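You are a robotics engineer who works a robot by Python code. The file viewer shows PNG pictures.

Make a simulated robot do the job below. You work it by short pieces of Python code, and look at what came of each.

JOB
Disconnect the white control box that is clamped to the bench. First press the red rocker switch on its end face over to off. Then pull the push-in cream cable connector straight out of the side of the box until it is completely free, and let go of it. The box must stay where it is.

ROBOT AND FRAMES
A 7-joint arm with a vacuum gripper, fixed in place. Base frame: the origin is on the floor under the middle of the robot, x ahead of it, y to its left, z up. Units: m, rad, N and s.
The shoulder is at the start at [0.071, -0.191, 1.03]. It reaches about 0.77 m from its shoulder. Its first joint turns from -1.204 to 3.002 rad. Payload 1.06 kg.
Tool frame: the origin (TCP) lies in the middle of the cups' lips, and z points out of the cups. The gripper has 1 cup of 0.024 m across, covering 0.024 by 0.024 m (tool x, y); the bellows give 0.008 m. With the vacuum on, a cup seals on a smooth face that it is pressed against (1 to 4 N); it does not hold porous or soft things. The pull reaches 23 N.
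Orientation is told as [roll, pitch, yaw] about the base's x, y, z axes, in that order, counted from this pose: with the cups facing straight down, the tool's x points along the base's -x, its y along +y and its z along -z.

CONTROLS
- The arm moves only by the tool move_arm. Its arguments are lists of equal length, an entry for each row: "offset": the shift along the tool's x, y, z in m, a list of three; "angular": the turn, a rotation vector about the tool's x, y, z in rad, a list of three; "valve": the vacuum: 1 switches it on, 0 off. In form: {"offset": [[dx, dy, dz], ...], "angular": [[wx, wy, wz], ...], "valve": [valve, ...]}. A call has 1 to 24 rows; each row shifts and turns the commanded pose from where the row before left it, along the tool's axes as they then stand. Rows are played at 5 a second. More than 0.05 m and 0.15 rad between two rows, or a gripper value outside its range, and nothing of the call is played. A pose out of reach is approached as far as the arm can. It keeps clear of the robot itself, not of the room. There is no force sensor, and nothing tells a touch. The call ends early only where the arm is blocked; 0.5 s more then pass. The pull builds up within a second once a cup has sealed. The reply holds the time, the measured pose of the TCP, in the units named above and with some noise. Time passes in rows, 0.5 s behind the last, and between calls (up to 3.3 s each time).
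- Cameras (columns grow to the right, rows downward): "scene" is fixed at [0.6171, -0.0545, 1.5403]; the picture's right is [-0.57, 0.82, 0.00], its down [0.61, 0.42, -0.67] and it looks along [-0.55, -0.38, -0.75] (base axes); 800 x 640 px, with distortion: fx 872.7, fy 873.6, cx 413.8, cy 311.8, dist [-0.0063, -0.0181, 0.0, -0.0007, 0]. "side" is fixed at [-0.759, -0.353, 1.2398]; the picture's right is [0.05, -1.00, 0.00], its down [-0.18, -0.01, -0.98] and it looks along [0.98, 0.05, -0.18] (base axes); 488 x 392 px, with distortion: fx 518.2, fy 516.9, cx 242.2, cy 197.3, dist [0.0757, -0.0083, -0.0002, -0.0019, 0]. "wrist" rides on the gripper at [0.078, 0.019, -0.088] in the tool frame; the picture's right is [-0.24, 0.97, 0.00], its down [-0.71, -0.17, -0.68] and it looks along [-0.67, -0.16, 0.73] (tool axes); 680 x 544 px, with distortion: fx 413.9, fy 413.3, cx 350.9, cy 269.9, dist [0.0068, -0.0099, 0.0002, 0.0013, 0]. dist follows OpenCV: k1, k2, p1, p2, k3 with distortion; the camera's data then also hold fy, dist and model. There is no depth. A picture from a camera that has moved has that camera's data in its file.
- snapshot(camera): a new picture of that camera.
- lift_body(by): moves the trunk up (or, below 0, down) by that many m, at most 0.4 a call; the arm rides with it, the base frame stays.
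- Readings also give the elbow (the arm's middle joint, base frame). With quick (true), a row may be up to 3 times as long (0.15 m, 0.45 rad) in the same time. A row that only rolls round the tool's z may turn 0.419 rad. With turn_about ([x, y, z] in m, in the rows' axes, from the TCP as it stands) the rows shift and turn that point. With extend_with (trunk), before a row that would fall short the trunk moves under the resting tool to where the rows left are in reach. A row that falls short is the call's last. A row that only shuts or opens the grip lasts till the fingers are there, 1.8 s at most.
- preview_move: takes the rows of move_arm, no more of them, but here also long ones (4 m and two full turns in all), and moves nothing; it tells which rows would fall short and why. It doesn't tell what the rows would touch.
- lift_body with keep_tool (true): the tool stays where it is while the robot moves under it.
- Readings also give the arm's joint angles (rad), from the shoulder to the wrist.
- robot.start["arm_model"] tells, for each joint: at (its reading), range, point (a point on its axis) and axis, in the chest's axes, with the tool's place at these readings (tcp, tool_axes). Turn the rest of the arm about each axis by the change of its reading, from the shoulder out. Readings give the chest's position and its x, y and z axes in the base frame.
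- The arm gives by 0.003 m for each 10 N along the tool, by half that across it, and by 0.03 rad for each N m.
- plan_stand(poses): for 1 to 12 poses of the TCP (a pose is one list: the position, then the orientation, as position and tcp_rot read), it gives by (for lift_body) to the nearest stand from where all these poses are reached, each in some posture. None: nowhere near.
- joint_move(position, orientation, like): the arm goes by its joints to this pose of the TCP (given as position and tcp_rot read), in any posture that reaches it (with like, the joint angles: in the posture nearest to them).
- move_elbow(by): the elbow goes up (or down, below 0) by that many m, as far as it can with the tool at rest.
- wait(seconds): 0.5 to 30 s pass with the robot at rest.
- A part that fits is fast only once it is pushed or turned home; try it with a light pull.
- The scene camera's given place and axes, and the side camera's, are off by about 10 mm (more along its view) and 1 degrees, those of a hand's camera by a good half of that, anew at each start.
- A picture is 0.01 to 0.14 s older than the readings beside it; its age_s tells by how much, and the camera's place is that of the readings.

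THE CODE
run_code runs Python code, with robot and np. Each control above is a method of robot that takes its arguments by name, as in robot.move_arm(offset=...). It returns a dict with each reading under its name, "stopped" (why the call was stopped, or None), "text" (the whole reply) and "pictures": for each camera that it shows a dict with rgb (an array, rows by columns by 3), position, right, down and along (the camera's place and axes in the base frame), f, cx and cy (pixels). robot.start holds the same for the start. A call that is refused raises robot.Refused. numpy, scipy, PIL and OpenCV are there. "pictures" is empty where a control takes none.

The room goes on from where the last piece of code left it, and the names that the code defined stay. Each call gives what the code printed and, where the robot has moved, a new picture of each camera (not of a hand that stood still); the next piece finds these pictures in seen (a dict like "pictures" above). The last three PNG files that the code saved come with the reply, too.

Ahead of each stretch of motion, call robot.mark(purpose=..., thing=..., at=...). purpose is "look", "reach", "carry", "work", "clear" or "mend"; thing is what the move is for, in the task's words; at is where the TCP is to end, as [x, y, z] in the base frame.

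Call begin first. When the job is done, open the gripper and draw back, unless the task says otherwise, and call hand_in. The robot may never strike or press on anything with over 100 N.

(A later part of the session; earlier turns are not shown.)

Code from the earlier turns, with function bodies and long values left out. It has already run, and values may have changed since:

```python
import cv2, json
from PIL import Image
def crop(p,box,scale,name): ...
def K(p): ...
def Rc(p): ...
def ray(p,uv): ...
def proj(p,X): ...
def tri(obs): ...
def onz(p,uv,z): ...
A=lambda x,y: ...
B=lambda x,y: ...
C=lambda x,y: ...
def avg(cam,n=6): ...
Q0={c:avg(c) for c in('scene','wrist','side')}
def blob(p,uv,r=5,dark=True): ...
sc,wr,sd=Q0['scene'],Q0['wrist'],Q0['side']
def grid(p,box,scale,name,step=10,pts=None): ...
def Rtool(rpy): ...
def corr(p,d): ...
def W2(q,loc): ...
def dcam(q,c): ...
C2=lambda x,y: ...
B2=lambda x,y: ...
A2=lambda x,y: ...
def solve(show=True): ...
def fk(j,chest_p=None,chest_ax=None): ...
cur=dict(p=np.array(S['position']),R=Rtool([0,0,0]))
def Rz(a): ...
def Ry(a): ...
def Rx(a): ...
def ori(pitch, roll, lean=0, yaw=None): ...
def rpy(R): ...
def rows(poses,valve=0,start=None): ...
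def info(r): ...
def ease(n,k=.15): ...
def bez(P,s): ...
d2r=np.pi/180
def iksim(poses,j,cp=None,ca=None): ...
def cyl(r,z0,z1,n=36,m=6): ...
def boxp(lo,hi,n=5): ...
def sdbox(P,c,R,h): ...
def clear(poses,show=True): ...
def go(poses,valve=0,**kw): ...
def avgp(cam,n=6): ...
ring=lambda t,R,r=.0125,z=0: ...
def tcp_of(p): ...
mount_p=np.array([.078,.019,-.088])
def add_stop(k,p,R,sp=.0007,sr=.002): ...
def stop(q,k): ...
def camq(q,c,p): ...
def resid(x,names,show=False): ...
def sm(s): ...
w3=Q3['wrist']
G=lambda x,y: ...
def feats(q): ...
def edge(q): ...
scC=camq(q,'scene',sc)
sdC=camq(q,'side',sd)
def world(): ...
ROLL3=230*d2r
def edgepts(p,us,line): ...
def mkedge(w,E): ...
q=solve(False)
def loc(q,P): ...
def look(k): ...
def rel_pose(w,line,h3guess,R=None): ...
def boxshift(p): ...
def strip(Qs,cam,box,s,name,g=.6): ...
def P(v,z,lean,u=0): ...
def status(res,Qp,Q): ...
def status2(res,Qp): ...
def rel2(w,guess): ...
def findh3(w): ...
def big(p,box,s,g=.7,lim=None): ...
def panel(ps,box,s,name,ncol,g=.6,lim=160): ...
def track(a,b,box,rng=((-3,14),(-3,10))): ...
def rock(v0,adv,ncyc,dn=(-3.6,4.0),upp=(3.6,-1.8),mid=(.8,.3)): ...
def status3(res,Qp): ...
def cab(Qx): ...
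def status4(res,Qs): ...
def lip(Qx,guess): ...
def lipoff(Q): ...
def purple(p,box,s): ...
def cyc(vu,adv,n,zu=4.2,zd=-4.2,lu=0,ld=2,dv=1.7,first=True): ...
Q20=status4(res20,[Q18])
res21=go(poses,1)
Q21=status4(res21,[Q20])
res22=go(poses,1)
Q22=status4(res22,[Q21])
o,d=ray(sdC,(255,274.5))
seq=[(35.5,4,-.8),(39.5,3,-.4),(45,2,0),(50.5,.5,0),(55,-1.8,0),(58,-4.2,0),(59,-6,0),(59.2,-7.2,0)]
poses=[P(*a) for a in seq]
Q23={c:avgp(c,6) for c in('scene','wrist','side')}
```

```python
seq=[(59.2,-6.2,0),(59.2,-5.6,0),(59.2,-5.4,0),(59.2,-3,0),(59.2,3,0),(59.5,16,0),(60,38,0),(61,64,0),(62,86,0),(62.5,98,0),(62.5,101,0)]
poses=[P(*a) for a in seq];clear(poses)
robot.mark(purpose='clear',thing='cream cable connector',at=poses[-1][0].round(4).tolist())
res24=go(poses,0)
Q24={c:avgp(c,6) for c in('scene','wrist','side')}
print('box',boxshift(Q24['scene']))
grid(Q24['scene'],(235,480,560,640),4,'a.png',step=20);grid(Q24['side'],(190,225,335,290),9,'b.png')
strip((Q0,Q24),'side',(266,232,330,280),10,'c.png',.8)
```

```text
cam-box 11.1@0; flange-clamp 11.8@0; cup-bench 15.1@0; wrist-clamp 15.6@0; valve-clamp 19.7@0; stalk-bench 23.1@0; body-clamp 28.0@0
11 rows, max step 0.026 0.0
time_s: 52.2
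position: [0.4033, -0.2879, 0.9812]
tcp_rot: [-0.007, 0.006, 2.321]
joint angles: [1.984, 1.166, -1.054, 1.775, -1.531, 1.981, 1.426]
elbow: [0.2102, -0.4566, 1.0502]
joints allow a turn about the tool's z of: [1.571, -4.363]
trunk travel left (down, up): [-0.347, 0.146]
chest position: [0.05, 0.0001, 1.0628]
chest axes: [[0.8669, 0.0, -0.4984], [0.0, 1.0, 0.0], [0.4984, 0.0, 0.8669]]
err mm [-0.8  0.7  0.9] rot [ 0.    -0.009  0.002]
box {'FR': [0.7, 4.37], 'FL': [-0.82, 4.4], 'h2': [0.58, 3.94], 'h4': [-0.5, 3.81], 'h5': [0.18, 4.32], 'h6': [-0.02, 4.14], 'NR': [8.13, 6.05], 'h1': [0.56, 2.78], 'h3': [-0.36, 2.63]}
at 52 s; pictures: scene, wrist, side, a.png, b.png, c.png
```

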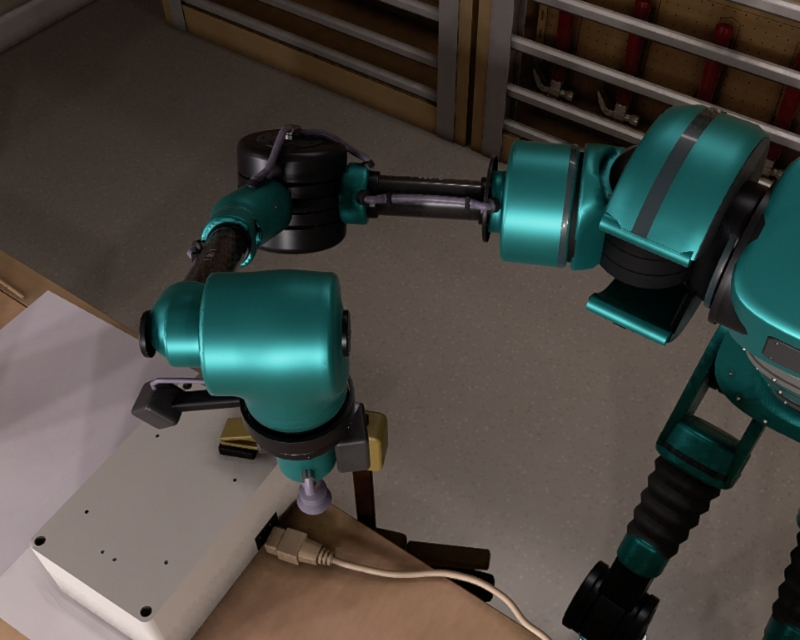

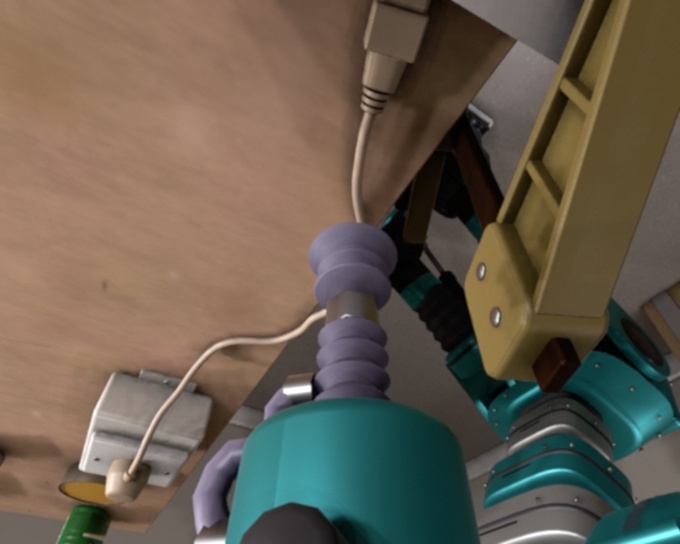

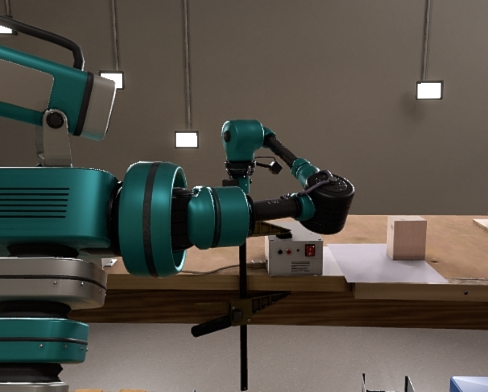

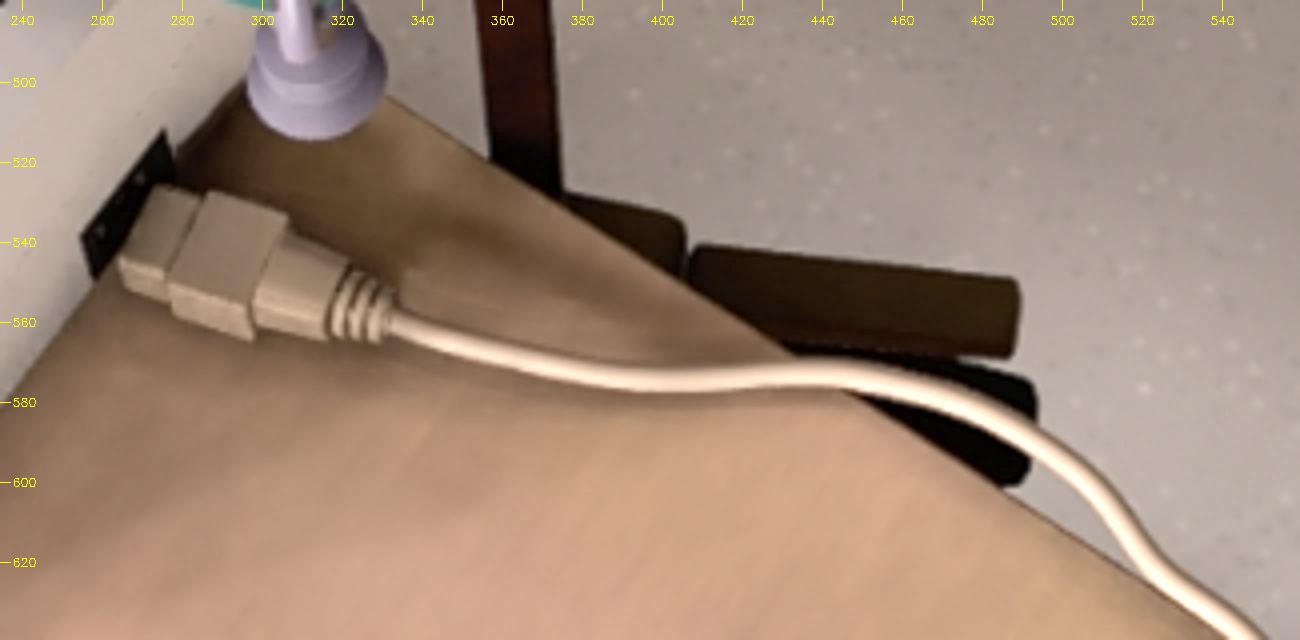

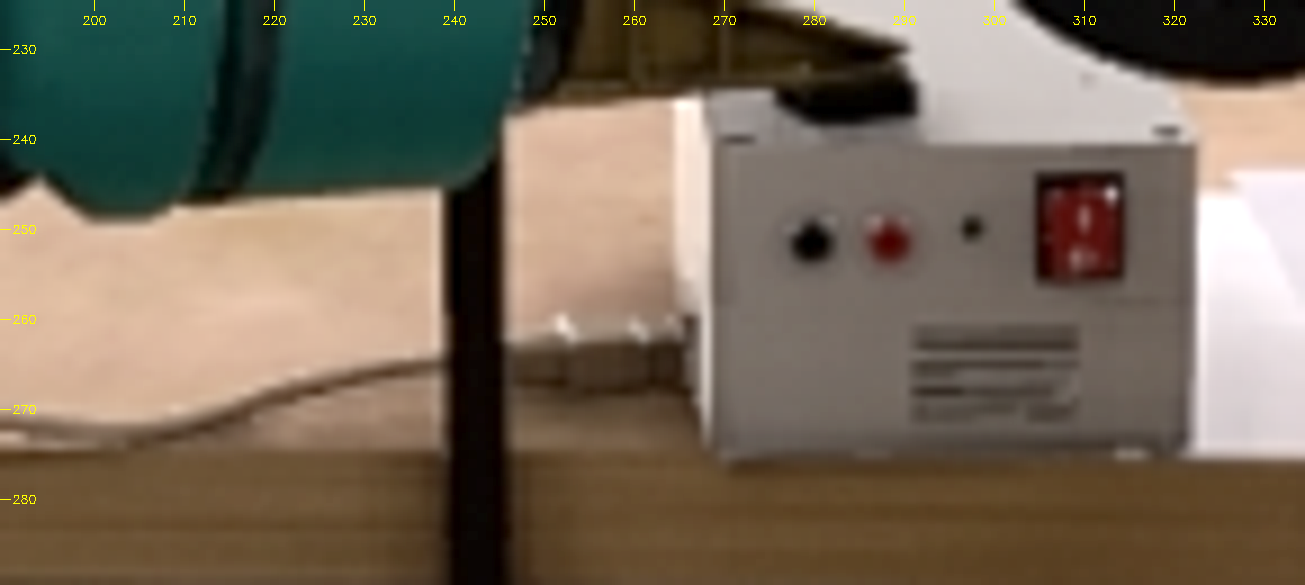

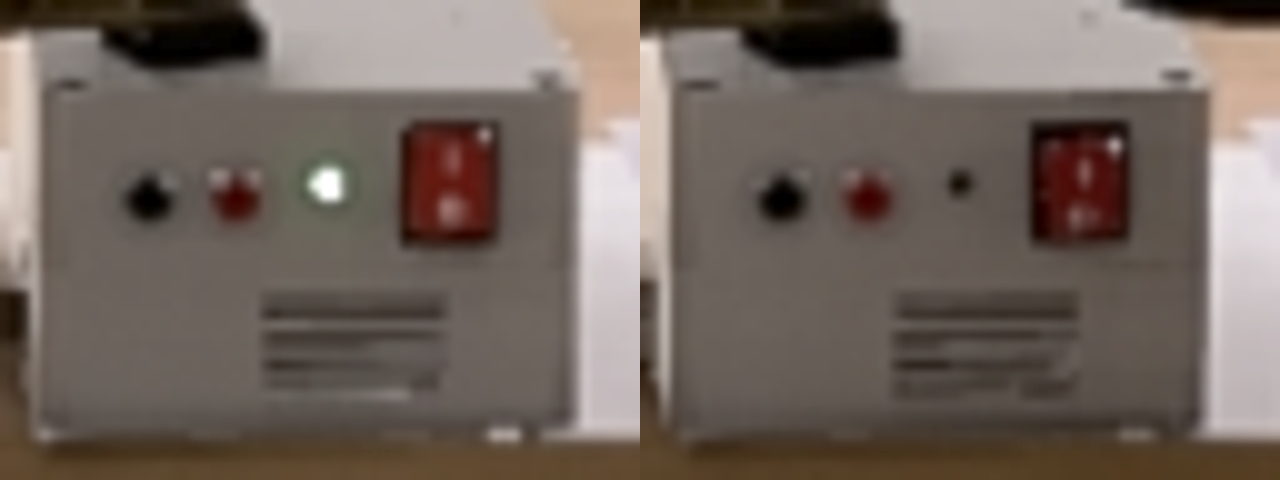

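```python
w24=Q24['wrist'];t24,R24=tcp_of(w24);t24=.4*t24+.6*(cur['p']+[-.0003,.0007,.0005])
c24=dict(w24);c24['position']=t24+R24@mount_p;c24=corr(c24,dcam(q,'wrist'))
grid(Q24['scene'],(248,505,343,575),13,'a.png');grid(w24,(330,0,470,140),7,'b.png')
def trace(p,cam,pts,z=.862):
    return np.array([onz(cam,uv,z) for uv in pts])[:,:2]
cw=trace(w24,c24,[(370,114),(360,150),(357,190),(360,220),(325,315),(305,328),(280,340),(250,341),(220,345),(200,362),(175,395),(155,420),(140,450),(128,478)])
cs=trace(sc,scC,[(333,560),(360,568),(400,575),(440,573),(470,580),(500,596),(515,614),(530,628),(548,639)])
c0=trace(sc,scC,[(308,558),(340,575),(375,586),(410,589),(440,597),(470,613),(495,638)])
cw0=trace(wr,camq(q,'wrist',wr),[(398,247),(420,234),(445,213),(480,202),(520,199),(560,191),(580,194),(600,208),(630,214),(678,222)])
print(cw.round(3).tolist());print(cs.round(3).tolist());print(c0.round(3).tolist());print(cw0.round(3).tolist())
img=np.full((900,700,3),255,np.uint8)
T=lambda P:(int((.55-P[0])*1400*2)//2+200,int((P[1]+.4)*1400))
cv2.line(img,T((.351,-.4)),T((.351,.24)),(120,80,0),1);cv2.line(img,T((.35,-.352)),T((.53,-.341)),(0,0,0),2)
for C_,col in((cw,(255,0,0)),(cs,(255,120,0)),(c0,(0,0,255)),(cw0,(0,150,255))):
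    for a,b in zip(C_,C_[1:]): cv2.line(img,T(a),T(b),col,2)
Image.fromarray(img).save('c.png')
```

```text
[[0.392, -0.285], [0.387, -0.266], [0.376, -0.243], [0.364, -0.226], [0.342, -0.135], [0.349, -0.113], [0.36, -0.089], [0.381, -0.075], [0.4, -0.058], [0.408, -0.025], [0.414, 0.042], [0.421, 0.104], [0.421, 0.188], [0.419, 0.286]]
[[0.392, -0.29], [0.385, -0.267], [0.372, -0.237], [0.352, -0.211], [0.343, -0.187], [0.341, -0.16], [0.347, -0.143], [0.35, -0.127], [0.349, -0.112]]
[[0.403, -0.308], [0.399, -0.277], [0.391, -0.248], [0.377, -0.223], [0.369, -0.2], [0.366, -0.173], [0.372, -0.146]]
[[0.41, -0.276], [0.398, -0.251], [0.377, -0.223], [0.372, -0.189], [0.378, -0.151], [0.378, -0.115], [0.386, -0.096], [0.407, -0.075], [0.422, -0.045], [0.444, 0.004]]
at 52 s; pictures: a.png, b.png, c.png
```

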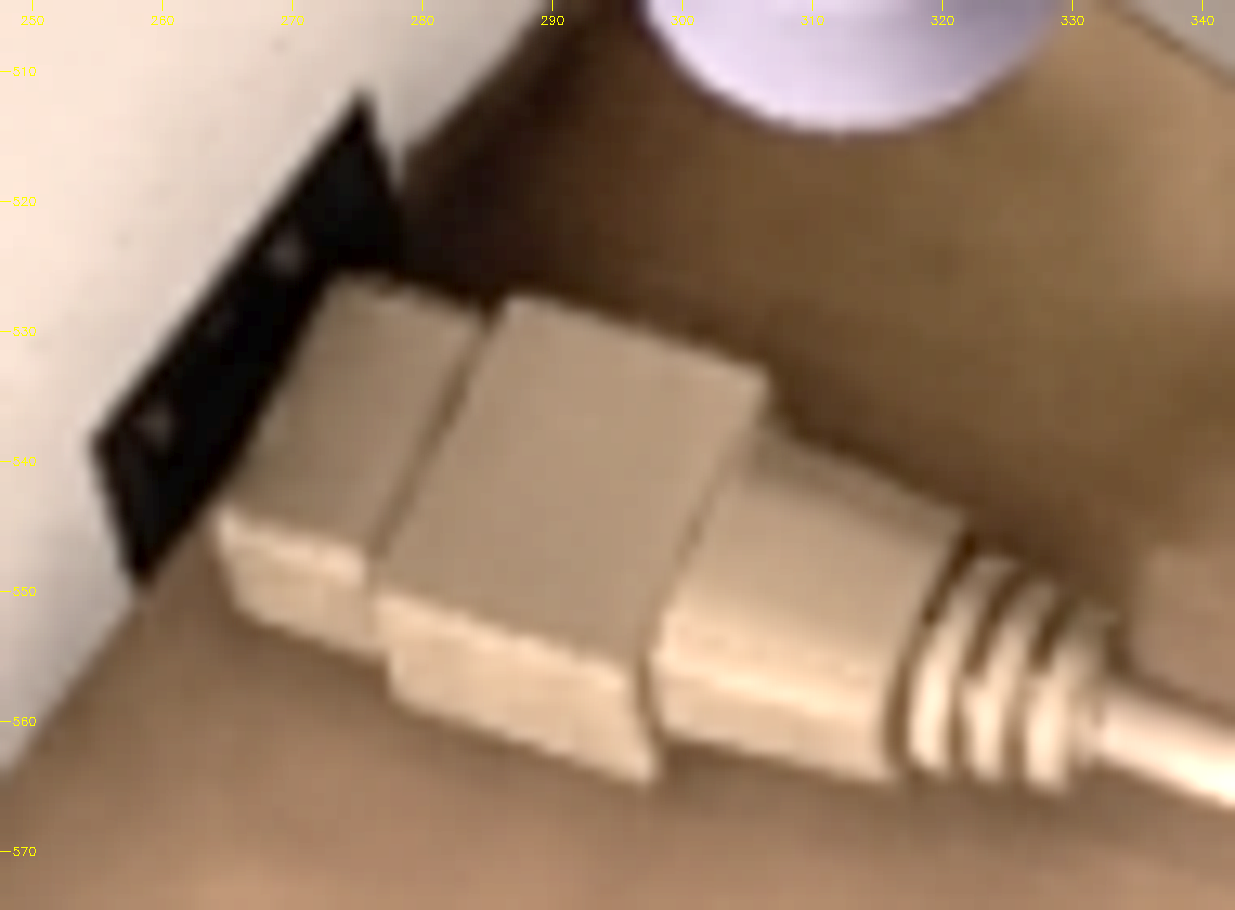

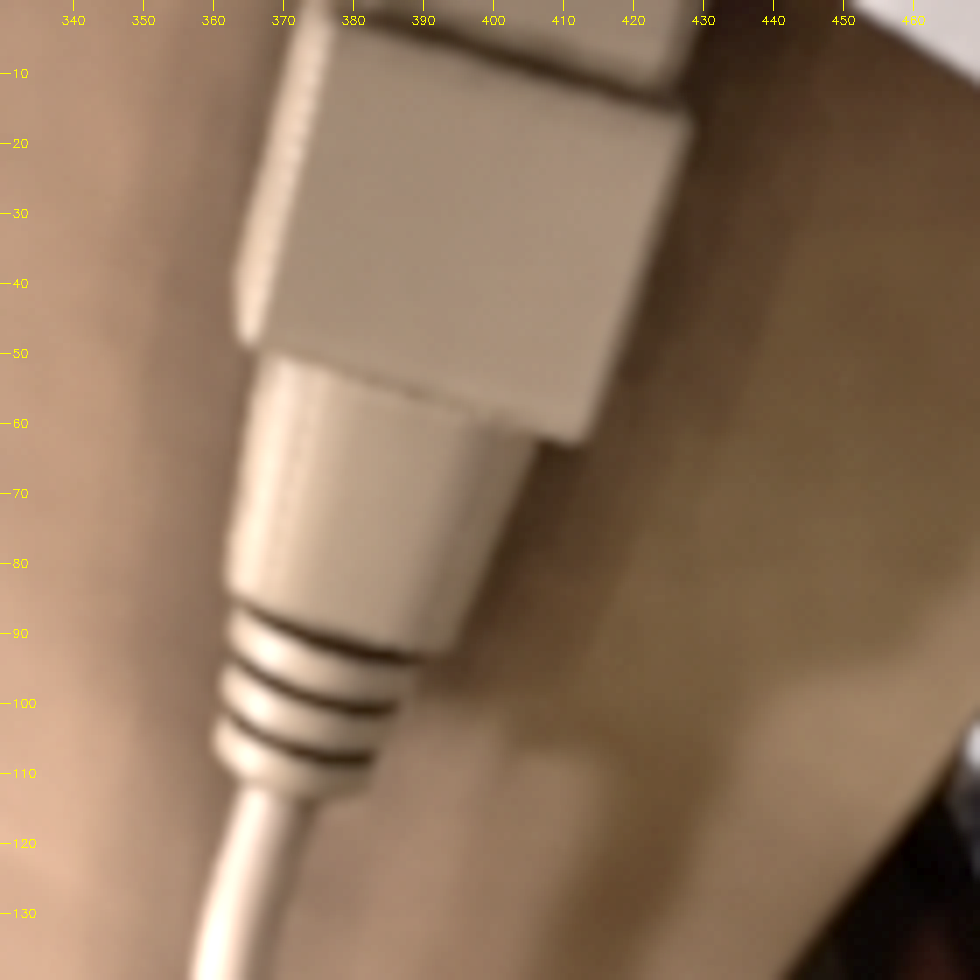

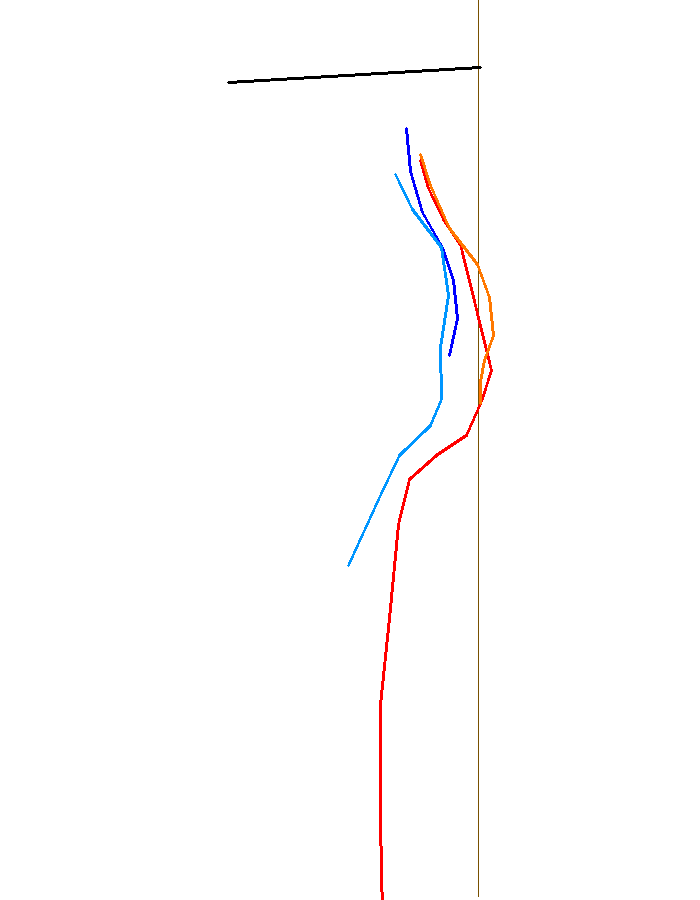

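```python
G=lambda x,y:((x+.5)/13-.5+248,(y+.5)/13-.5+505)
zt=.8597+.0148
blk=np.array([onz(scC,G(*a),zt) for a in[(503,293),(770,372),(640,665),(372,595)]]);nose=np.array([onz(scC,G(*a),zt-.0012) for a in[(335,270),(212,513)]])
print(blk,blk.mean(0));print('nose rel wall',[loc(q,n).round(1) for n in nose],'wall now at v=2.65')
ax=(blk[1]-blk[0]+blk[2]-blk[3]);print('axis deg from +y',np.degrees(np.arctan2(-ax[0],ax[1])))
Gw=lambda x,y:((x+.5)/7-.5+330,(y+.5)/7-.5)
print([onz(c24,Gw(*a),zt).round(4) for a in[(695,118),(585,448),(258,348)]])
print(tri([(c24,Gw(695,118)),(scC,G(503,293))]),tri([(c24,Gw(585,448)),(scC,G(770,372))]))
# far end from two wrist views
grid(w24,(40,300,340,544),4,'a.png',step=20)
grid(Q0['wrist'],(400,150,680,460),3.5,'b.png',step=20)
w22=Q22['wrist'];c22=corr(w22,dcam(q,'wrist'))
print('outlet corner',tri([(c24,(112,373)),(c22,(64,488))]),onz(c24,(112,373),.86),onz(c24,(85,440),.9))
```

```text
[[ 0.3956 -0.3358  0.8745]
 [ 0.3901 -0.3182  0.8745]
 [ 0.4103 -0.3122  0.8745]
 [ 0.4162 -0.3291  0.8745]] [ 0.4031 -0.3238  0.8745]
nose rel wall [array([-6.9,  5.1, -6. ]), array([10.6,  8.9, -6. ])] wall now at v=2.65
axis deg from +y 18.175888976698346
[array([ 0.3953, -0.3357,  0.8745]), array([ 0.3905, -0.3178,  0.8745]), array([ 0.4112, -0.3127,  0.8745])]
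(array([ 0.3955, -0.3357,  0.8746]), [array([-0.2, -0.3]), array([ 0.1, -0.1])]) (array([ 0.3905, -0.3179,  0.8752]), [array([0.2, 0.2]), array([-0.1,  0.1])])
outlet corner (array([0.4722, 0.0342, 0.8609]), [array([0.9, 0.2]), array([-1.1, -0.1])]) [0.4731 0.0358 0.86  ] [0.473  0.0921 0.9   ]
at 52 s; pictures: a.png, b.png
```

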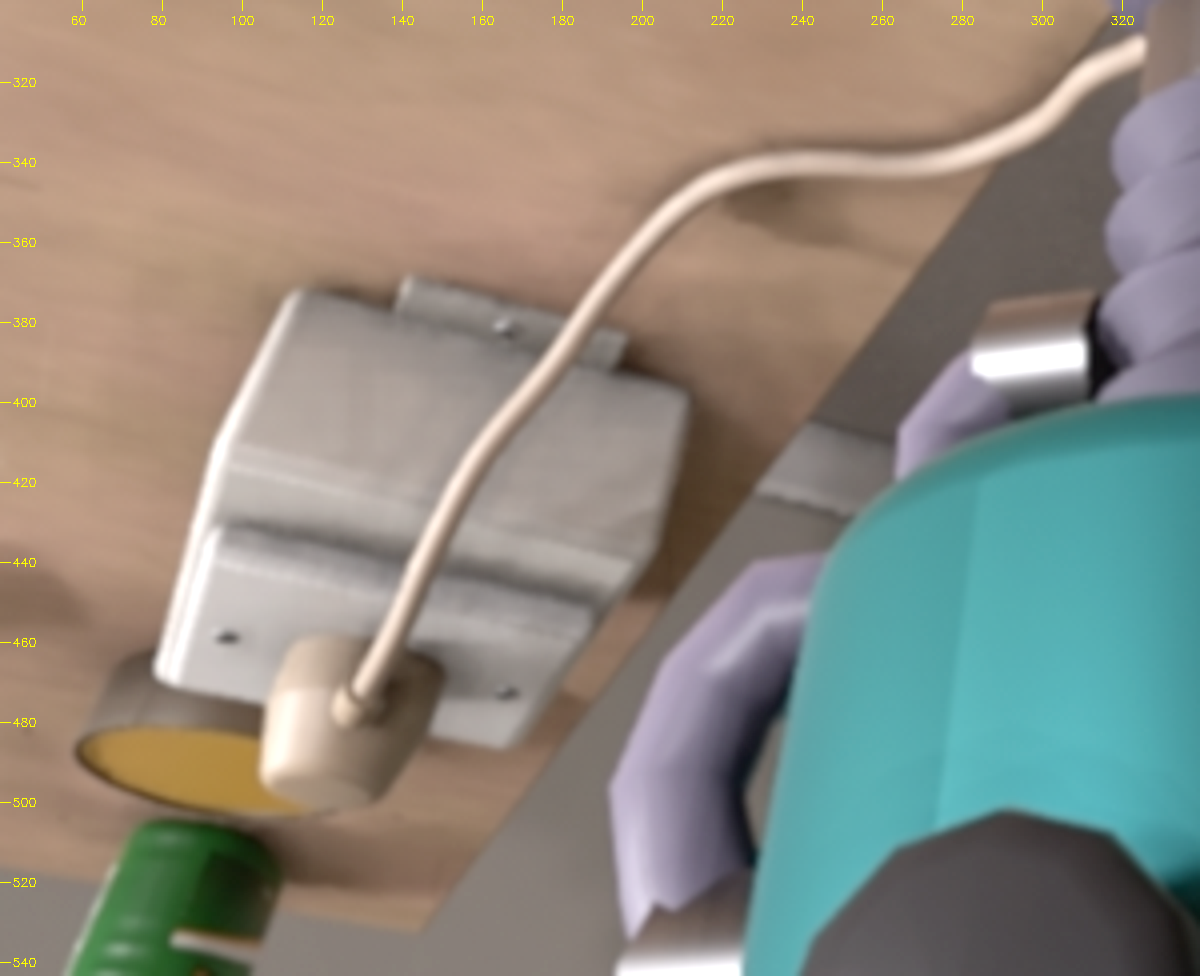

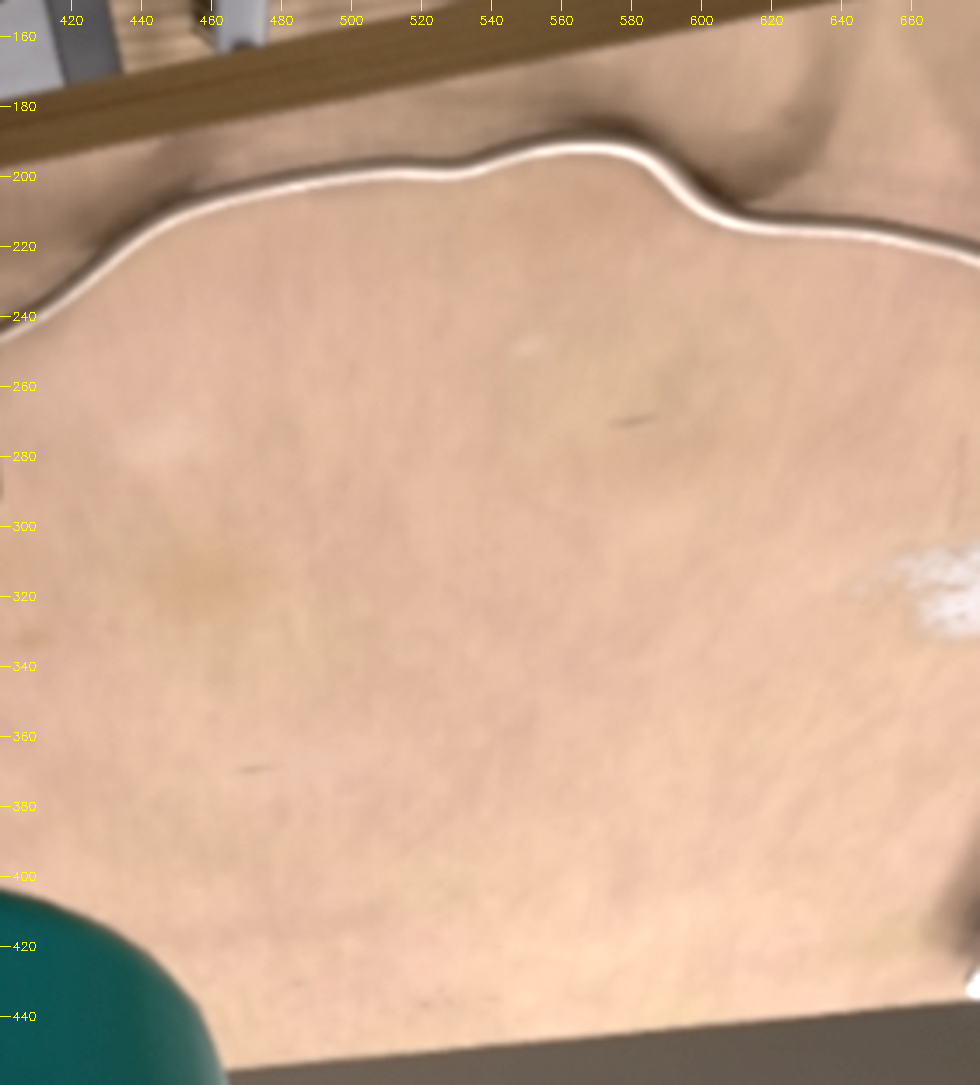

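```python
from scipy.optimize import minimize
from scipy.interpolate import CubicSpline
pts=np.array([(0.42,0.055),(0.418,0.015),(0.415,-0.02),(0.41,-0.05),(0.399,-0.077),(0.384,-0.096),(0.375,-0.115),(0.372,-0.148),(0.367,-0.173),(0.369,-0.2),(0.377,-0.223),(0.392,-0.248),(0.402,-0.275),(0.405,-0.3045)])
s_=np.r_[0,np.cumsum(np.linalg.norm(np.diff(pts,axis=0),axis=1))];N=20;cp_=CubicSpline(s_,pts)(np.linspace(0,s_[-1],N+1));dl=s_[-1]/N
th0=np.arctan2(np.diff(cp_[:,0]),-np.diff(cp_[:,1]));th0=np.r_[th0,.05]   # angle from -y toward +x; last = connector
def geom(t):
    d=np.stack([np.sin(t),-np.cos(t)],1);X=cp_[0]+np.cumsum(d[:-1]*dl,0);a=d[-1];n=np.array([-a[1],a[0]])
    pl=np.array([X[-1]+a*l+n*w for l in(.027,.047) for w in(-.011,.011)]);nose=np.array([X[-1]+a*.058+n*w for w in(-.009,.009)])
    return X,pl,nose
wall=lambda x:-.3511+.00265+(x-.4073)*.0645
def step(t,EI,fc,fp,hold=None,visc=3.):
    X0,p0_,_=geom(t);on=(X0[:,1]<-.06)*1.
    def E(z):
        X,pl,nose=geom(z);k=np.diff(np.r_[0,z-th0]);e=.5*EI/dl*np.sum(k**2)
        dX=np.sqrt(((X-X0)**2).sum(1)+1e-9);dp=np.sqrt(((pl-p0_)**2).sum(1)+1e-9)
        e+=fc*dl*np.sum(on*(X0[:,0]>.349)*dX)+fp/4*dp.sum()
        if hold is not None: e+=500*np.sum((pl.mean(0)-hold[:2])**2)+.5*(z[-1]-hold[2])**2
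        else: e+=visc*np.sum(dp**2)
        e+=500*np.sum((np.clip(wall(nose[:,0])-nose[:,1],0,None)*(nose[:,0]<.532)*(hold is None))**2)
        return e*1e3
    return minimize(E,t,method='BFGS',options=dict(gtol=1e-5,maxiter=300)).x
def pose(t): X,pl,nose=geom(t);return np.r_[pl.mean(0),t[-1]]
def move(t,goal,par,n=4):
    a=pose(t)
    for s in np.linspace(0,1,n+1)[1:]: t=step(t,*par,hold=a+(np.array(goal)-a)*s)
    return t
def release(t,par,n=10):
    for i in range(n): t=step(t,*par)
    return t
def rep(t): X,pl,nose=geom(t);return 'pose %s yaw %.0f gap %s minx %.3f'%(pose(t)[:2].round(4),np.degrees(t[-1]),((nose[:,1]-wall(nose[:,0]))*1000).round(1),X[:,0].min())
import time;t0_=time.time();print(rep(th0));MOD={}
for EI in(.001,.002,.003):
    for fc in(.15,.4):
        par=(EI,fc,.15);t=move(th0,(.4045,-.3005,.05),par);h=rep(t);t=release(t,par);MOD[par]=t;print(par,h,'->',rep(t))
print(time.time()-t0_)
```

```text
pose [ 0.4068 -0.3412] yaw 3 gap [-13.6 -13.9] minx 0.367
(0.001, 0.15, 0.15) pose [ 0.4045 -0.3008] yaw 3 gap [26.8 26.7] minx 0.327 -> pose [ 0.4045 -0.3039] yaw 22 gap [21.9 27.6] minx 0.322
(0.001, 0.4, 0.15) pose [ 0.4045 -0.3009] yaw 3 gap [26.8 26.7] minx 0.328 -> pose [ 0.4053 -0.3038] yaw 20 gap [22. 27.] minx 0.323
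(0.002, 0.15, 0.15) pose [ 0.4045 -0.301 ] yaw 4 gap [26.6 26.6] minx 0.327 -> pose [ 0.4047 -0.3058] yaw 24 gap [19.9 26.2] minx 0.323
(0.002, 0.4, 0.15) pose [ 0.4045 -0.301 ] yaw 4 gap [26.6 26.6] minx 0.327 -> pose [ 0.4052 -0.3056] yaw 23 gap [20.1 26.2] minx 0.323
(0.003, 0.15, 0.15) pose [ 0.4045 -0.3011] yaw 4 gap [26.4 26.6] minx 0.327 -> pose [ 0.4053 -0.3132] yaw 21 gap [12.6 18. ] minx 0.330
(0.003, 0.4, 0.15) pose [ 0.4045 -0.3011] yaw 4 gap [26.4 26.5] minx 0.327 -> pose [ 0.4054 -0.3093] yaw 23 gap [16.4 22.4] minx 0.326
17.056306838989258
at 52 s; pictures: none, as the robot has not moved
```

```python
MOD={}
for par in((.004,.15,.15),(.0048,.15,.15),(.005,.4,.15),(.0058,.4,.15)):
    t=move(th0,(.4045,-.3005,.05),par,3);t=release(t,par,14);MOD[par]=t;print(par,rep(t))
```

```text
(0.004, 0.15, 0.15) pose [ 0.4058 -0.3247] yaw 15 gap [1.4 4.9] minx 0.342
(0.0048, 0.15, 0.15) pose [ 0.406  -0.3264] yaw 13 gap [-0.1  2.9] minx 0.344
(0.005, 0.4, 0.15) pose [ 0.4053 -0.3252] yaw 14 gap [1.  4.4] minx 0.342
(0.0058, 0.4, 0.15) pose [ 0.4054 -0.3265] yaw 13 gap [-0.1  2.9] minx 0.344
at 52 s; pictures: none, as the robot has not moved
```

```python
for goal in((.44,-.31,30),(.455,-.305,35),(.47,-.30,42),(.49,-.295,48),(.51,-.285,55),(.47,-.27,55),(.45,-.26,60)):
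    out=[]
    for par in((.004,.15,.15),(.005,.4,.15)):
        t=move(MOD[par],(goal[0],goal[1],np.radians(goal[2])),par,3);X,_,_=geom(t);h=rep(t);t=release(t,par,8);X,_,_=geom(t)
        out.append(rep(t)+' cable shift max %.0f mean %.0f'%(np.linalg.norm(X-geom(th0)[0],axis=1).max()*1000,np.linalg.norm(X-geom(th0)[0],axis=1).mean()*1000))
    print(goal,h);[print('    ->',o) for o in out]
```

```text
(0.44, -0.31, 30) pose [ 0.4399 -0.3103] yaw 30 gap [13.2 21.2] minx 0.347
    -> pose [ 0.4402 -0.3153] yaw 25 gap [ 8.1 14.8] minx 0.352 cable shift max 30 mean 14
    -> pose [ 0.4395 -0.3144] yaw 26 gap [ 9.1 15.9] minx 0.351 cable shift max 30 mean 14
(0.455, -0.305, 35) pose [ 0.4549 -0.3052] yaw 35 gap [17.5 26.8] minx 0.352
    -> pose [ 0.4554 -0.3106] yaw 30 gap [11.9 19.8] minx 0.357 cable shift max 41 mean 13
    -> pose [ 0.4545 -0.3098] yaw 30 gap [12.7 20.7] minx 0.356 cable shift max 41 mean 14
(0.47, -0.3, 42) pose [ 0.4699 -0.3001] yaw 41 gap [22.1 33.1] minx 0.358
    -> pose [ 0.4705 -0.3054] yaw 34 gap [16.2 25.2] minx 0.363 cable shift max 54 mean 14
    -> pose [ 0.4696 -0.305 ] yaw 34 gap [16.7 25.8] minx 0.362 cable shift max 53 mean 14
(0.49, -0.295, 48) pose [ 0.4899 -0.2951] yaw 47 gap [26.5 38.9] minx 0.368
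    -> pose [ 0.4904 -0.2989] yaw 38 gap [21.8 32.1] minx 0.369 cable shift max 71 mean 17
    -> pose [ 0.4898 -0.2989] yaw 38 gap [21.8 32.1] minx 0.369 cable shift max 71 mean 17
(0.51, -0.285, 55) pose [ 0.5099 -0.2851] yaw 54 gap [36.4 50.2] minx 0.374
    -> pose [ 0.5106 -0.289 ] yaw 44 gap [30.9 42.7] minx 0.375 cable shift max 90 mean 22
    -> pose [ 0.5101 -0.2896] yaw 44 gap [30.4 42. ] minx 0.375 cable shift max 90 mean 22
(0.47, -0.27, 55) pose [ 0.47   -0.2704] yaw 54 gap [53.8 67.7] minx 0.339
    -> pose [ 0.4754 -0.2923] yaw 41 gap [29.5 40.4] minx 0.356 cable shift max 61 mean 18
    -> pose [ 0.4734 -0.2954] yaw 39 gap [26.4 36.9] minx 0.357 cable shift max 59 mean 18
(0.45, -0.26, 60) pose [ 0.4501 -0.2604] yaw 59 gap [65.9 80.8] minx 0.321
    -> pose [ 0.4585 -0.2937] yaw 38 gap [29.  39.3] minx 0.346 cable shift max 50 mean 21
    -> pose [ 0.4572 -0.3002] yaw 35 gap [22.4 31.8] minx 0.350 cable shift max 46 mean 18
at 52 s; pictures: none, as the robot has not moved
```

```python
g=np.array([.4027,-.3225,zt]);Rg2=ori(0,ROLL3,1.5*d2r);p0=cur['p'].copy()
above=g+[0,0,.008]
ctrl=[p0,p0+[.002,-.012,-.035],above+[0.001,.003,.04],above]
poses=[(bez(ctrl,s),ori(0,ROLL3,1.5*d2r*s)) for s in ease(7,.25)]
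poses+=[(g+[0,0,dz],Rg2) for dz in(.003,-.001,-.0033,-.0033,-.0033,-.0033)]
clear(poses)
goal=np.array([.4675,-.294,zt]);ROLL4=ROLL3-25*d2r
carry=[(bez([g+[0,0,.002],g+[.008,.012,.007],goal+[-.015,0,.007],goal+[0,0,.001]],s),ori(0,ROLL3+(ROLL4-ROLL3)*sm(s),1.5*d2r*(1-s))) for s in np.r_[0,ease(7,.3)]]+[(goal+[0,0,-.0015],ori(0,ROLL4,0))]
clear(carry)
print(robot.preview_move(**rows(poses+carry))['text'])
robot.mark(purpose='mend',thing='cream cable connector',at=poses[-1][0].round(4).tolist())
res25=go(poses,[0]*7+[1]*6)
Q25={c:avgp(c,4) for c in('scene','side')}
grid(Q25['scene'],(245,500,365,595),9,'a.png');grid(Q25['side'],(215,232,280,282),14,'b.png')
```

```text
flange-clamp 0.7@6; valve-clamp 6.4@6; body-box 9.7@6; cam-box 11.1@9; cup-bench 12.9@9; wrist-clamp 13.1@9; cup-box 16.6@6
flange-clamp 0.7@0; valve-clamp 6.5@0; body-box 9.7@0; cam-box 11.0@8; cup-bench 15.0@8; cup-box 16.6@0; body-clamp 16.8@0
every row is in reach
13 rows, max step 0.018 0.005
time_s: 54.8
position: [0.4022, -0.3227, 0.8739]
tcp_rot: [0.014, 0.024, 2.321]
joint angles: [1.794, 1.304, -1.168, 1.815, -1.649, 1.702, 1.309]
elbow: [0.173, -0.4753, 1.0256]
joints allow a turn about the tool's z of: [1.571, -4.189]
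trunk travel left (down, up): [-0.339, 0.153]
chest position: [0.0515, -0.0002, 1.0568]
chest axes: [[0.8634, -0.0001, -0.5044], [0.0, 1.0, -0.0001], [0.5044, 0.0001, 0.8634]]
err mm [-0.5 -0.2  2.7] rot [-0.001 -0.005  0.002]
at 55 s; pictures: scene, wrist, side, a.png, b.png
```

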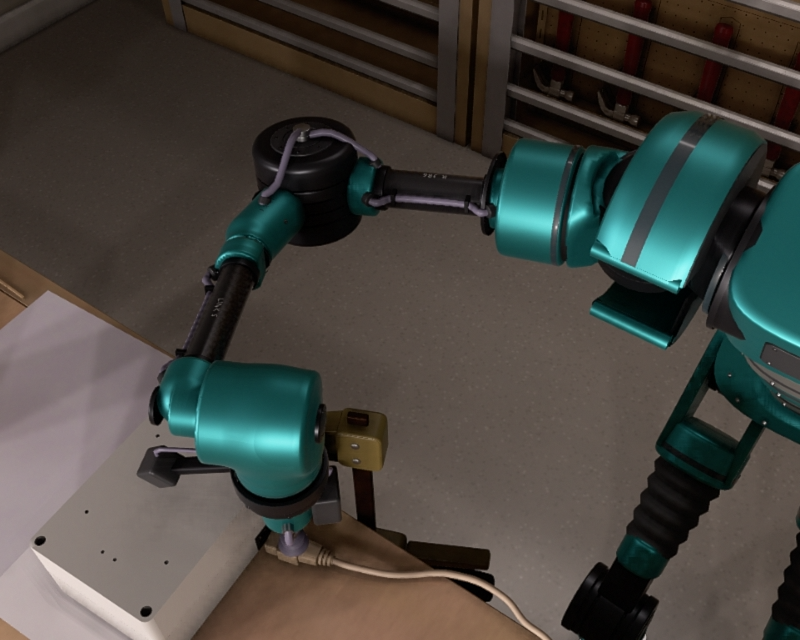

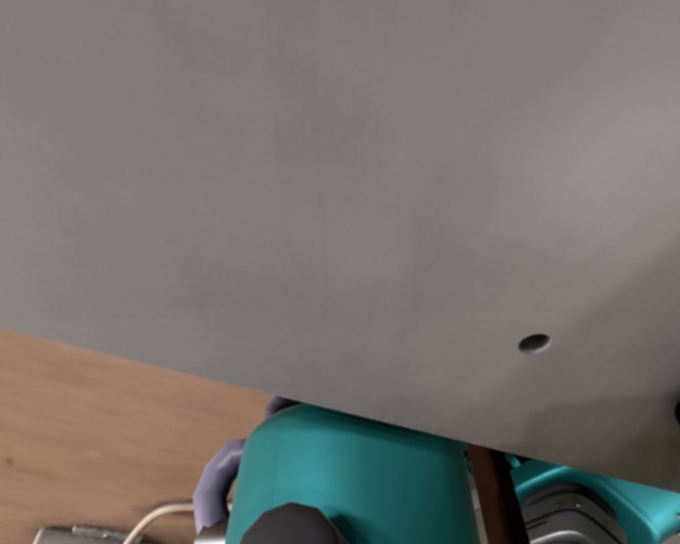

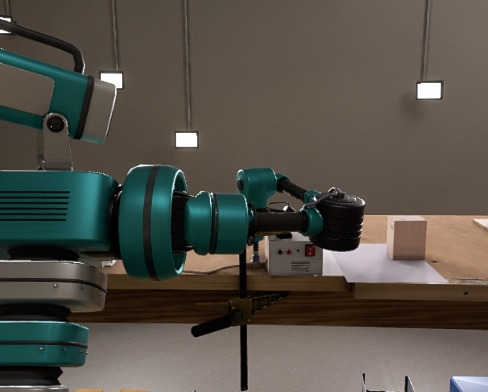

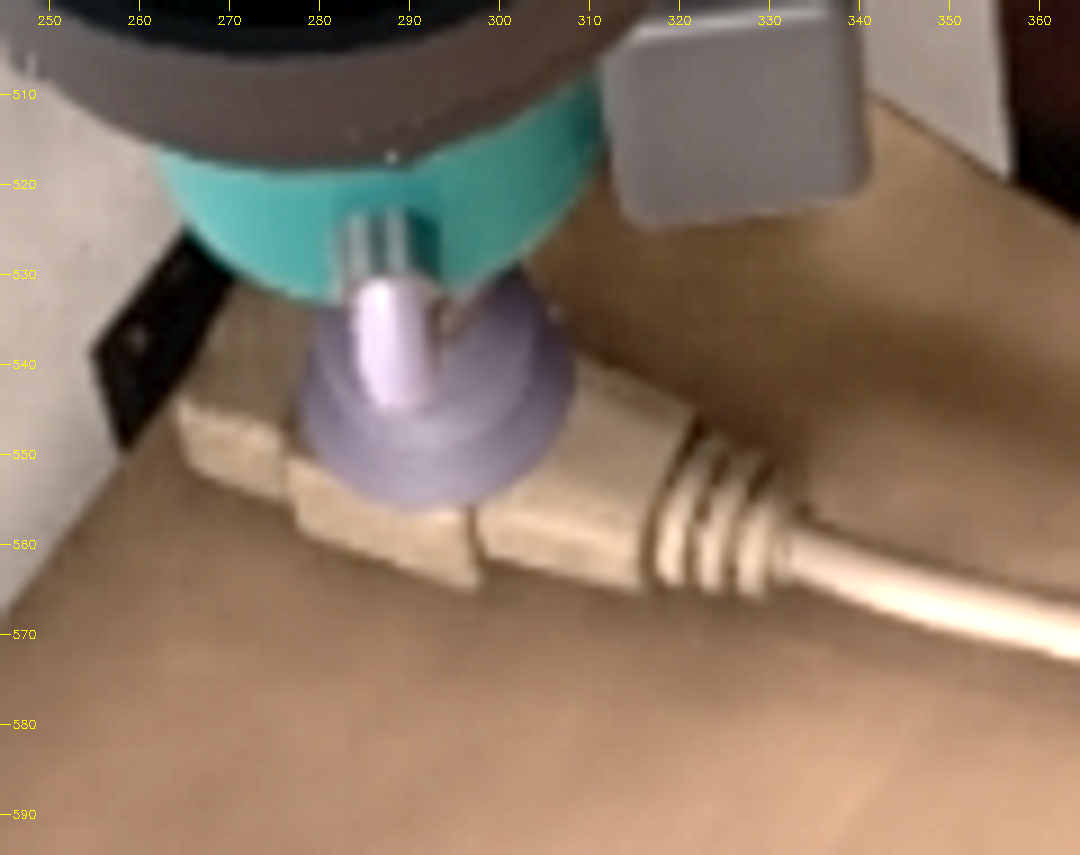

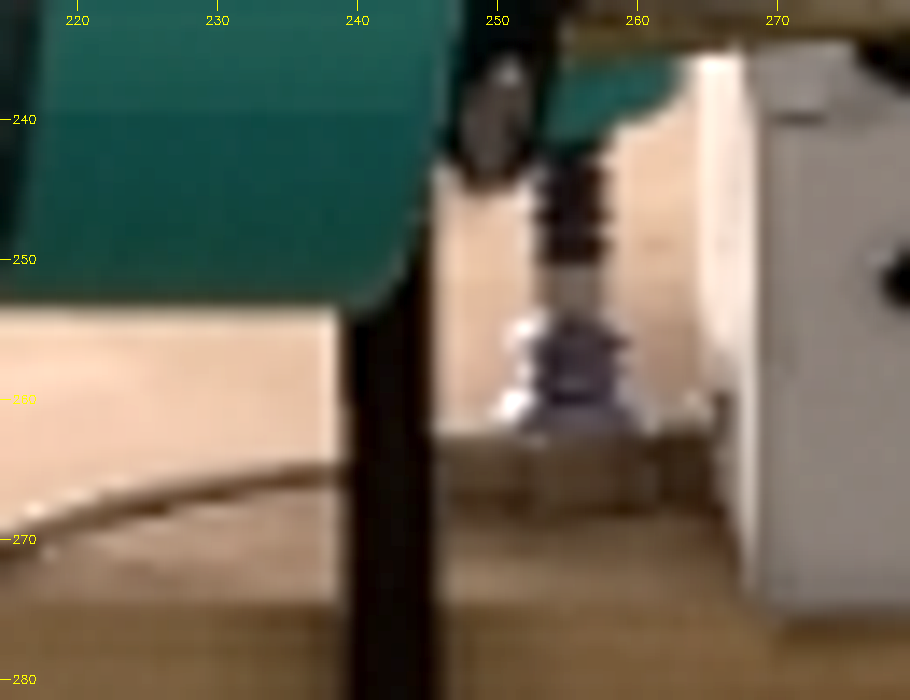

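```python
print(cur['p'], goal, len(carry))
for p,R in carry: print(np.round(p,4), np.round(R[:,2],3), np.round(R[:,0],3))
print(clear(carry))
```

```text
[ 0.4027 -0.3225  0.8712] [ 0.4675 -0.294   0.8745] 9
[ 0.4027 -0.3225  0.8765] [ 0.001 -0.026 -1.   ] [ 0.68  -0.733  0.02 ]
[ 0.405  -0.3198  0.8775] [ 0.001 -0.024 -1.   ] [ 0.694 -0.72   0.018]
[ 0.4121 -0.3142  0.879 ] [ 0.001 -0.02  -1.   ] [ 0.733 -0.68   0.015]
[ 0.4251 -0.3071  0.8801] [ 0.001 -0.016 -1.   ] [ 0.793 -0.609  0.01 ]
[ 0.44   -0.3008  0.8799] [ 0.001 -0.011 -1.   ] [ 0.851 -0.526  0.006]
[ 0.4545 -0.2961  0.8786] [ 0.    -0.006 -1.   ] [ 0.896 -0.445  0.003]
[ 0.4638 -0.2943  0.8767] [ 0.    -0.002 -1.   ] [ 0.919 -0.395  0.001]
[ 0.4675 -0.294   0.8755] [ 0.  0. -1.] [ 0.926 -0.377  0.   ]
[ 0.4675 -0.294   0.873 ] [ 0.  0. -1.] [ 0.926 -0.377  0.   ]
flange-clamp 0.7@0; valve-clamp 6.5@0; body-box 9.7@0; cam-box 11.0@8; cup-bench 15.0@8; cup-box 16.6@0; body-clamp 16.8@0
None
at 55 s; pictures: none, as the robot has not moved
```

```python
robot.mark(purpose='mend', thing='cream cable connector', at=carry[-1][0].round(4).tolist())
res=go(carry,1)
```

```text
9 rows, max step 0.0162 0.102
time_s: 57.0
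position: [0.4678, -0.2945, 0.8734]
tcp_rot: [-0.003, 0.003, 2.755]
joint angles: [1.871, 1.075, -1.171, 1.571, -1.688, 1.754, 0.85]
elbow: [0.2369, -0.4476, 1.0086]
joints allow a turn about the tool's z of: [2.094, -3.84]
trunk travel left (down, up): [-0.333, 0.159]
chest position: [0.0537, 0.0001, 1.0475]
chest axes: [[0.8579, 0.0, -0.5139], [0.0, 1.0, 0.0], [0.5139, 0.0, 0.8579]]
err mm [ 0.3 -0.5  0.4] rot [ 0.002 -0.004 -0.   ]
at 57 s; pictures: scene, wrist, side
```

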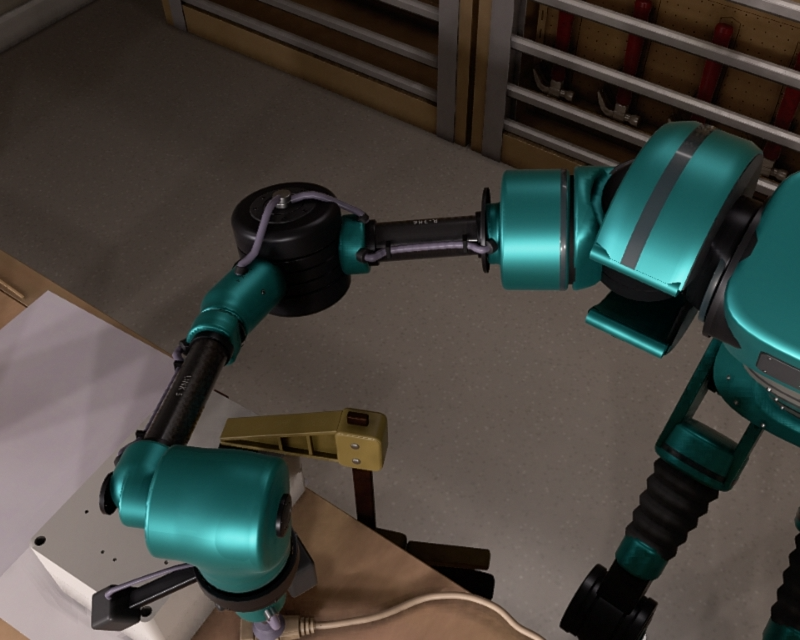

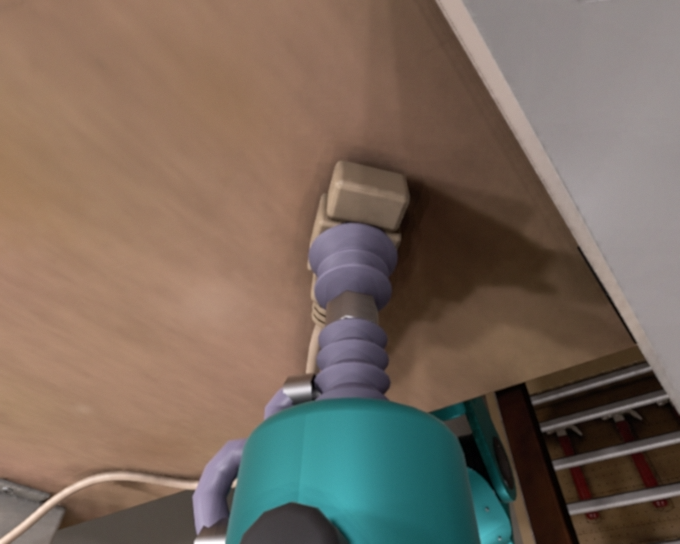

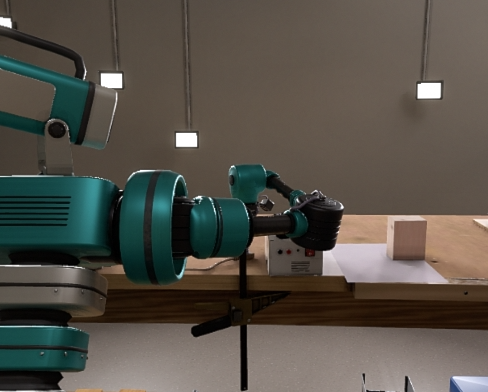

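```python
ret=[(goal+np.array([0,0,dz]),ori(0,ROLL4,0)) for dz in (-.0007,0,0,.002,.008,.022,.045,.07,.09,.102,.105)]
print(clear(ret))
print(robot.preview_move(**rows(ret,0))['text'])
robot.mark(purpose='clear', thing='cream cable connector', at=ret[-1][0].round(4).tolist())
res=go(ret,0)
```

```text
cam-box 11.8@0; cup-bench 15.8@0; stalk-bench 23.8@0; body-box 33.6@0; flange-box 39.1@0; cup-box 41.8@0; stalk-box 44.0@0
None
every row is in reach
11 rows, max step 0.025 0.0
time_s: 59.9
position: [0.4671, -0.2946, 0.9809]
tcp_rot: [-0.003, 0.003, 2.755]
joint angles: [2.126, 1.028, -1.216, 1.487, -1.59, 1.944, 0.843]
elbow: [0.2452, -0.4355, 1.0615]
joints allow a turn about the tool's z of: [2.094, -3.84]
trunk travel left (down, up): [-0.333, 0.159]
chest position: [0.0515, -0.0002, 1.0575]
chest axes: [[0.8633, 0.0, -0.5047], [0.0, 1.0, 0.0], [0.5047, 0.0, 0.8633]]
err mm [-0.4 -0.6  1.4] rot [ 0.002 -0.004 -0.   ]
at 60 s; pictures: scene, wrist, side
```

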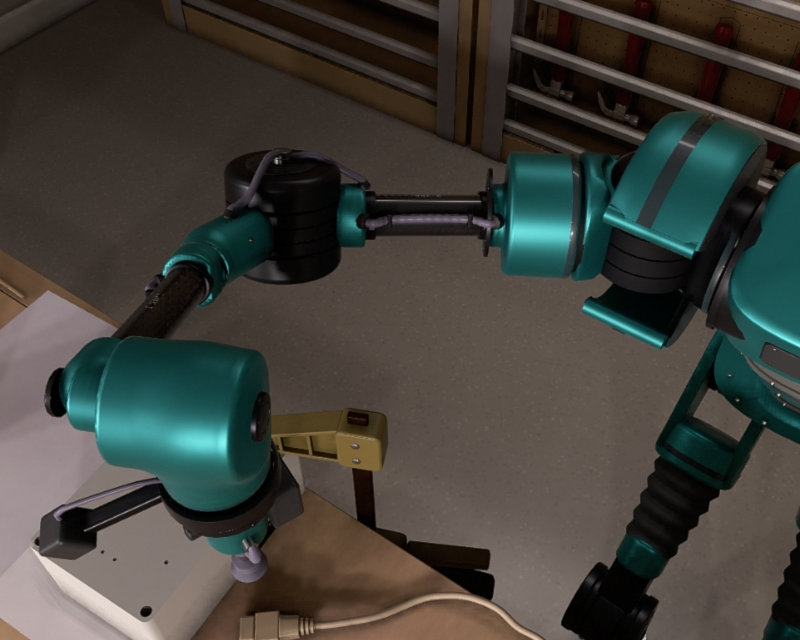

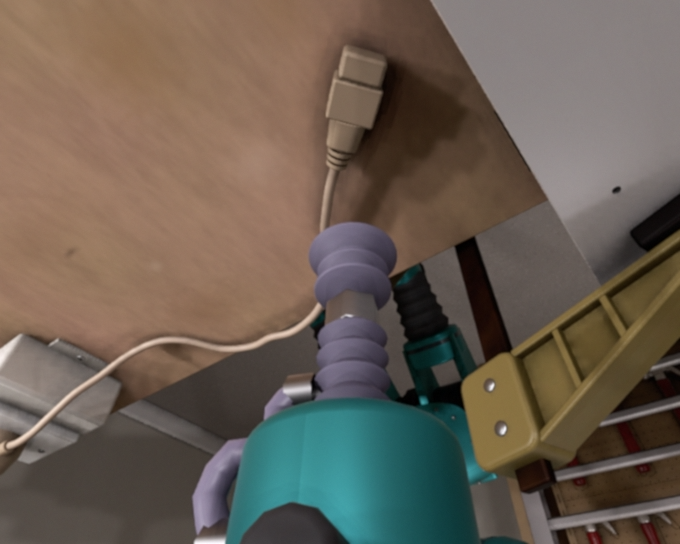

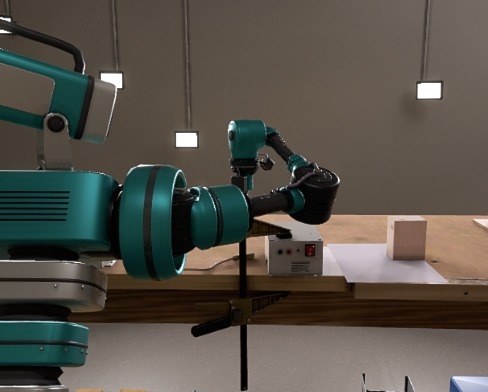

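```python
from PIL import Image
S=avgp('scene',4); D=avgp('side',6)
def _rgb(p): return p['rgb'] if isinstance(p,dict) else p
try: print(boxshift(S))
except Exception as e: print('bs',e)
for uv in [(240,617),(240,635),(313,626)]:
    P=onz(scC,uv,0.873); print(uv,np.round(P,4),'gap mm',round((P[1]-wall(P[0]))*1000,1))
a=np.clip(_rgb(D),0,255).astype(np.uint8); b=np.clip(_rgb(Q0['side']),0,255).astype(np.uint8)
im=np.hstack([b[220:290,255:335],a[220:290,255:335]])
Image.fromarray(im).resize((im.shape[1]*7,im.shape[0]*7),Image.BICUBIC).save('fin_side.png')
a=np.clip(_rgb(S),0,255).astype(np.uint8); b=np.clip(_rgb(Q0['scene']),0,255).astype(np.uint8)
im=np.hstack([b[380:640,0:560],a[380:640,0:560]])
Image.fromarray(im).resize((int(im.shape[1]*1.4),int(im.shape[0]*1.4)),Image.BICUBIC).save('fin_scene.png')
```

```text
{'FR': [0.11, 4.38], 'FL': [-0.84, 4.41], 'h2': [2.15, 0.46], 'h4': [-0.51, 3.85], 'h5': [0.0, 1.27], 'h6': [-0.04, 4.17], 'NR': [-14.03, -11.76], 'h1': [9.08, 5.58], 'h3': [-8.58, 0.99]}
(240, 617) [ 0.4744 -0.3165  0.873 ] gap mm 27.6
(240, 635) [ 0.485 -0.307  0.873] gap mm 36.4
(313, 626) [ 0.4477 -0.2652  0.873 ] gap mm 80.6
at 60 s; pictures: fin_side.png, fin_scene.png
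```

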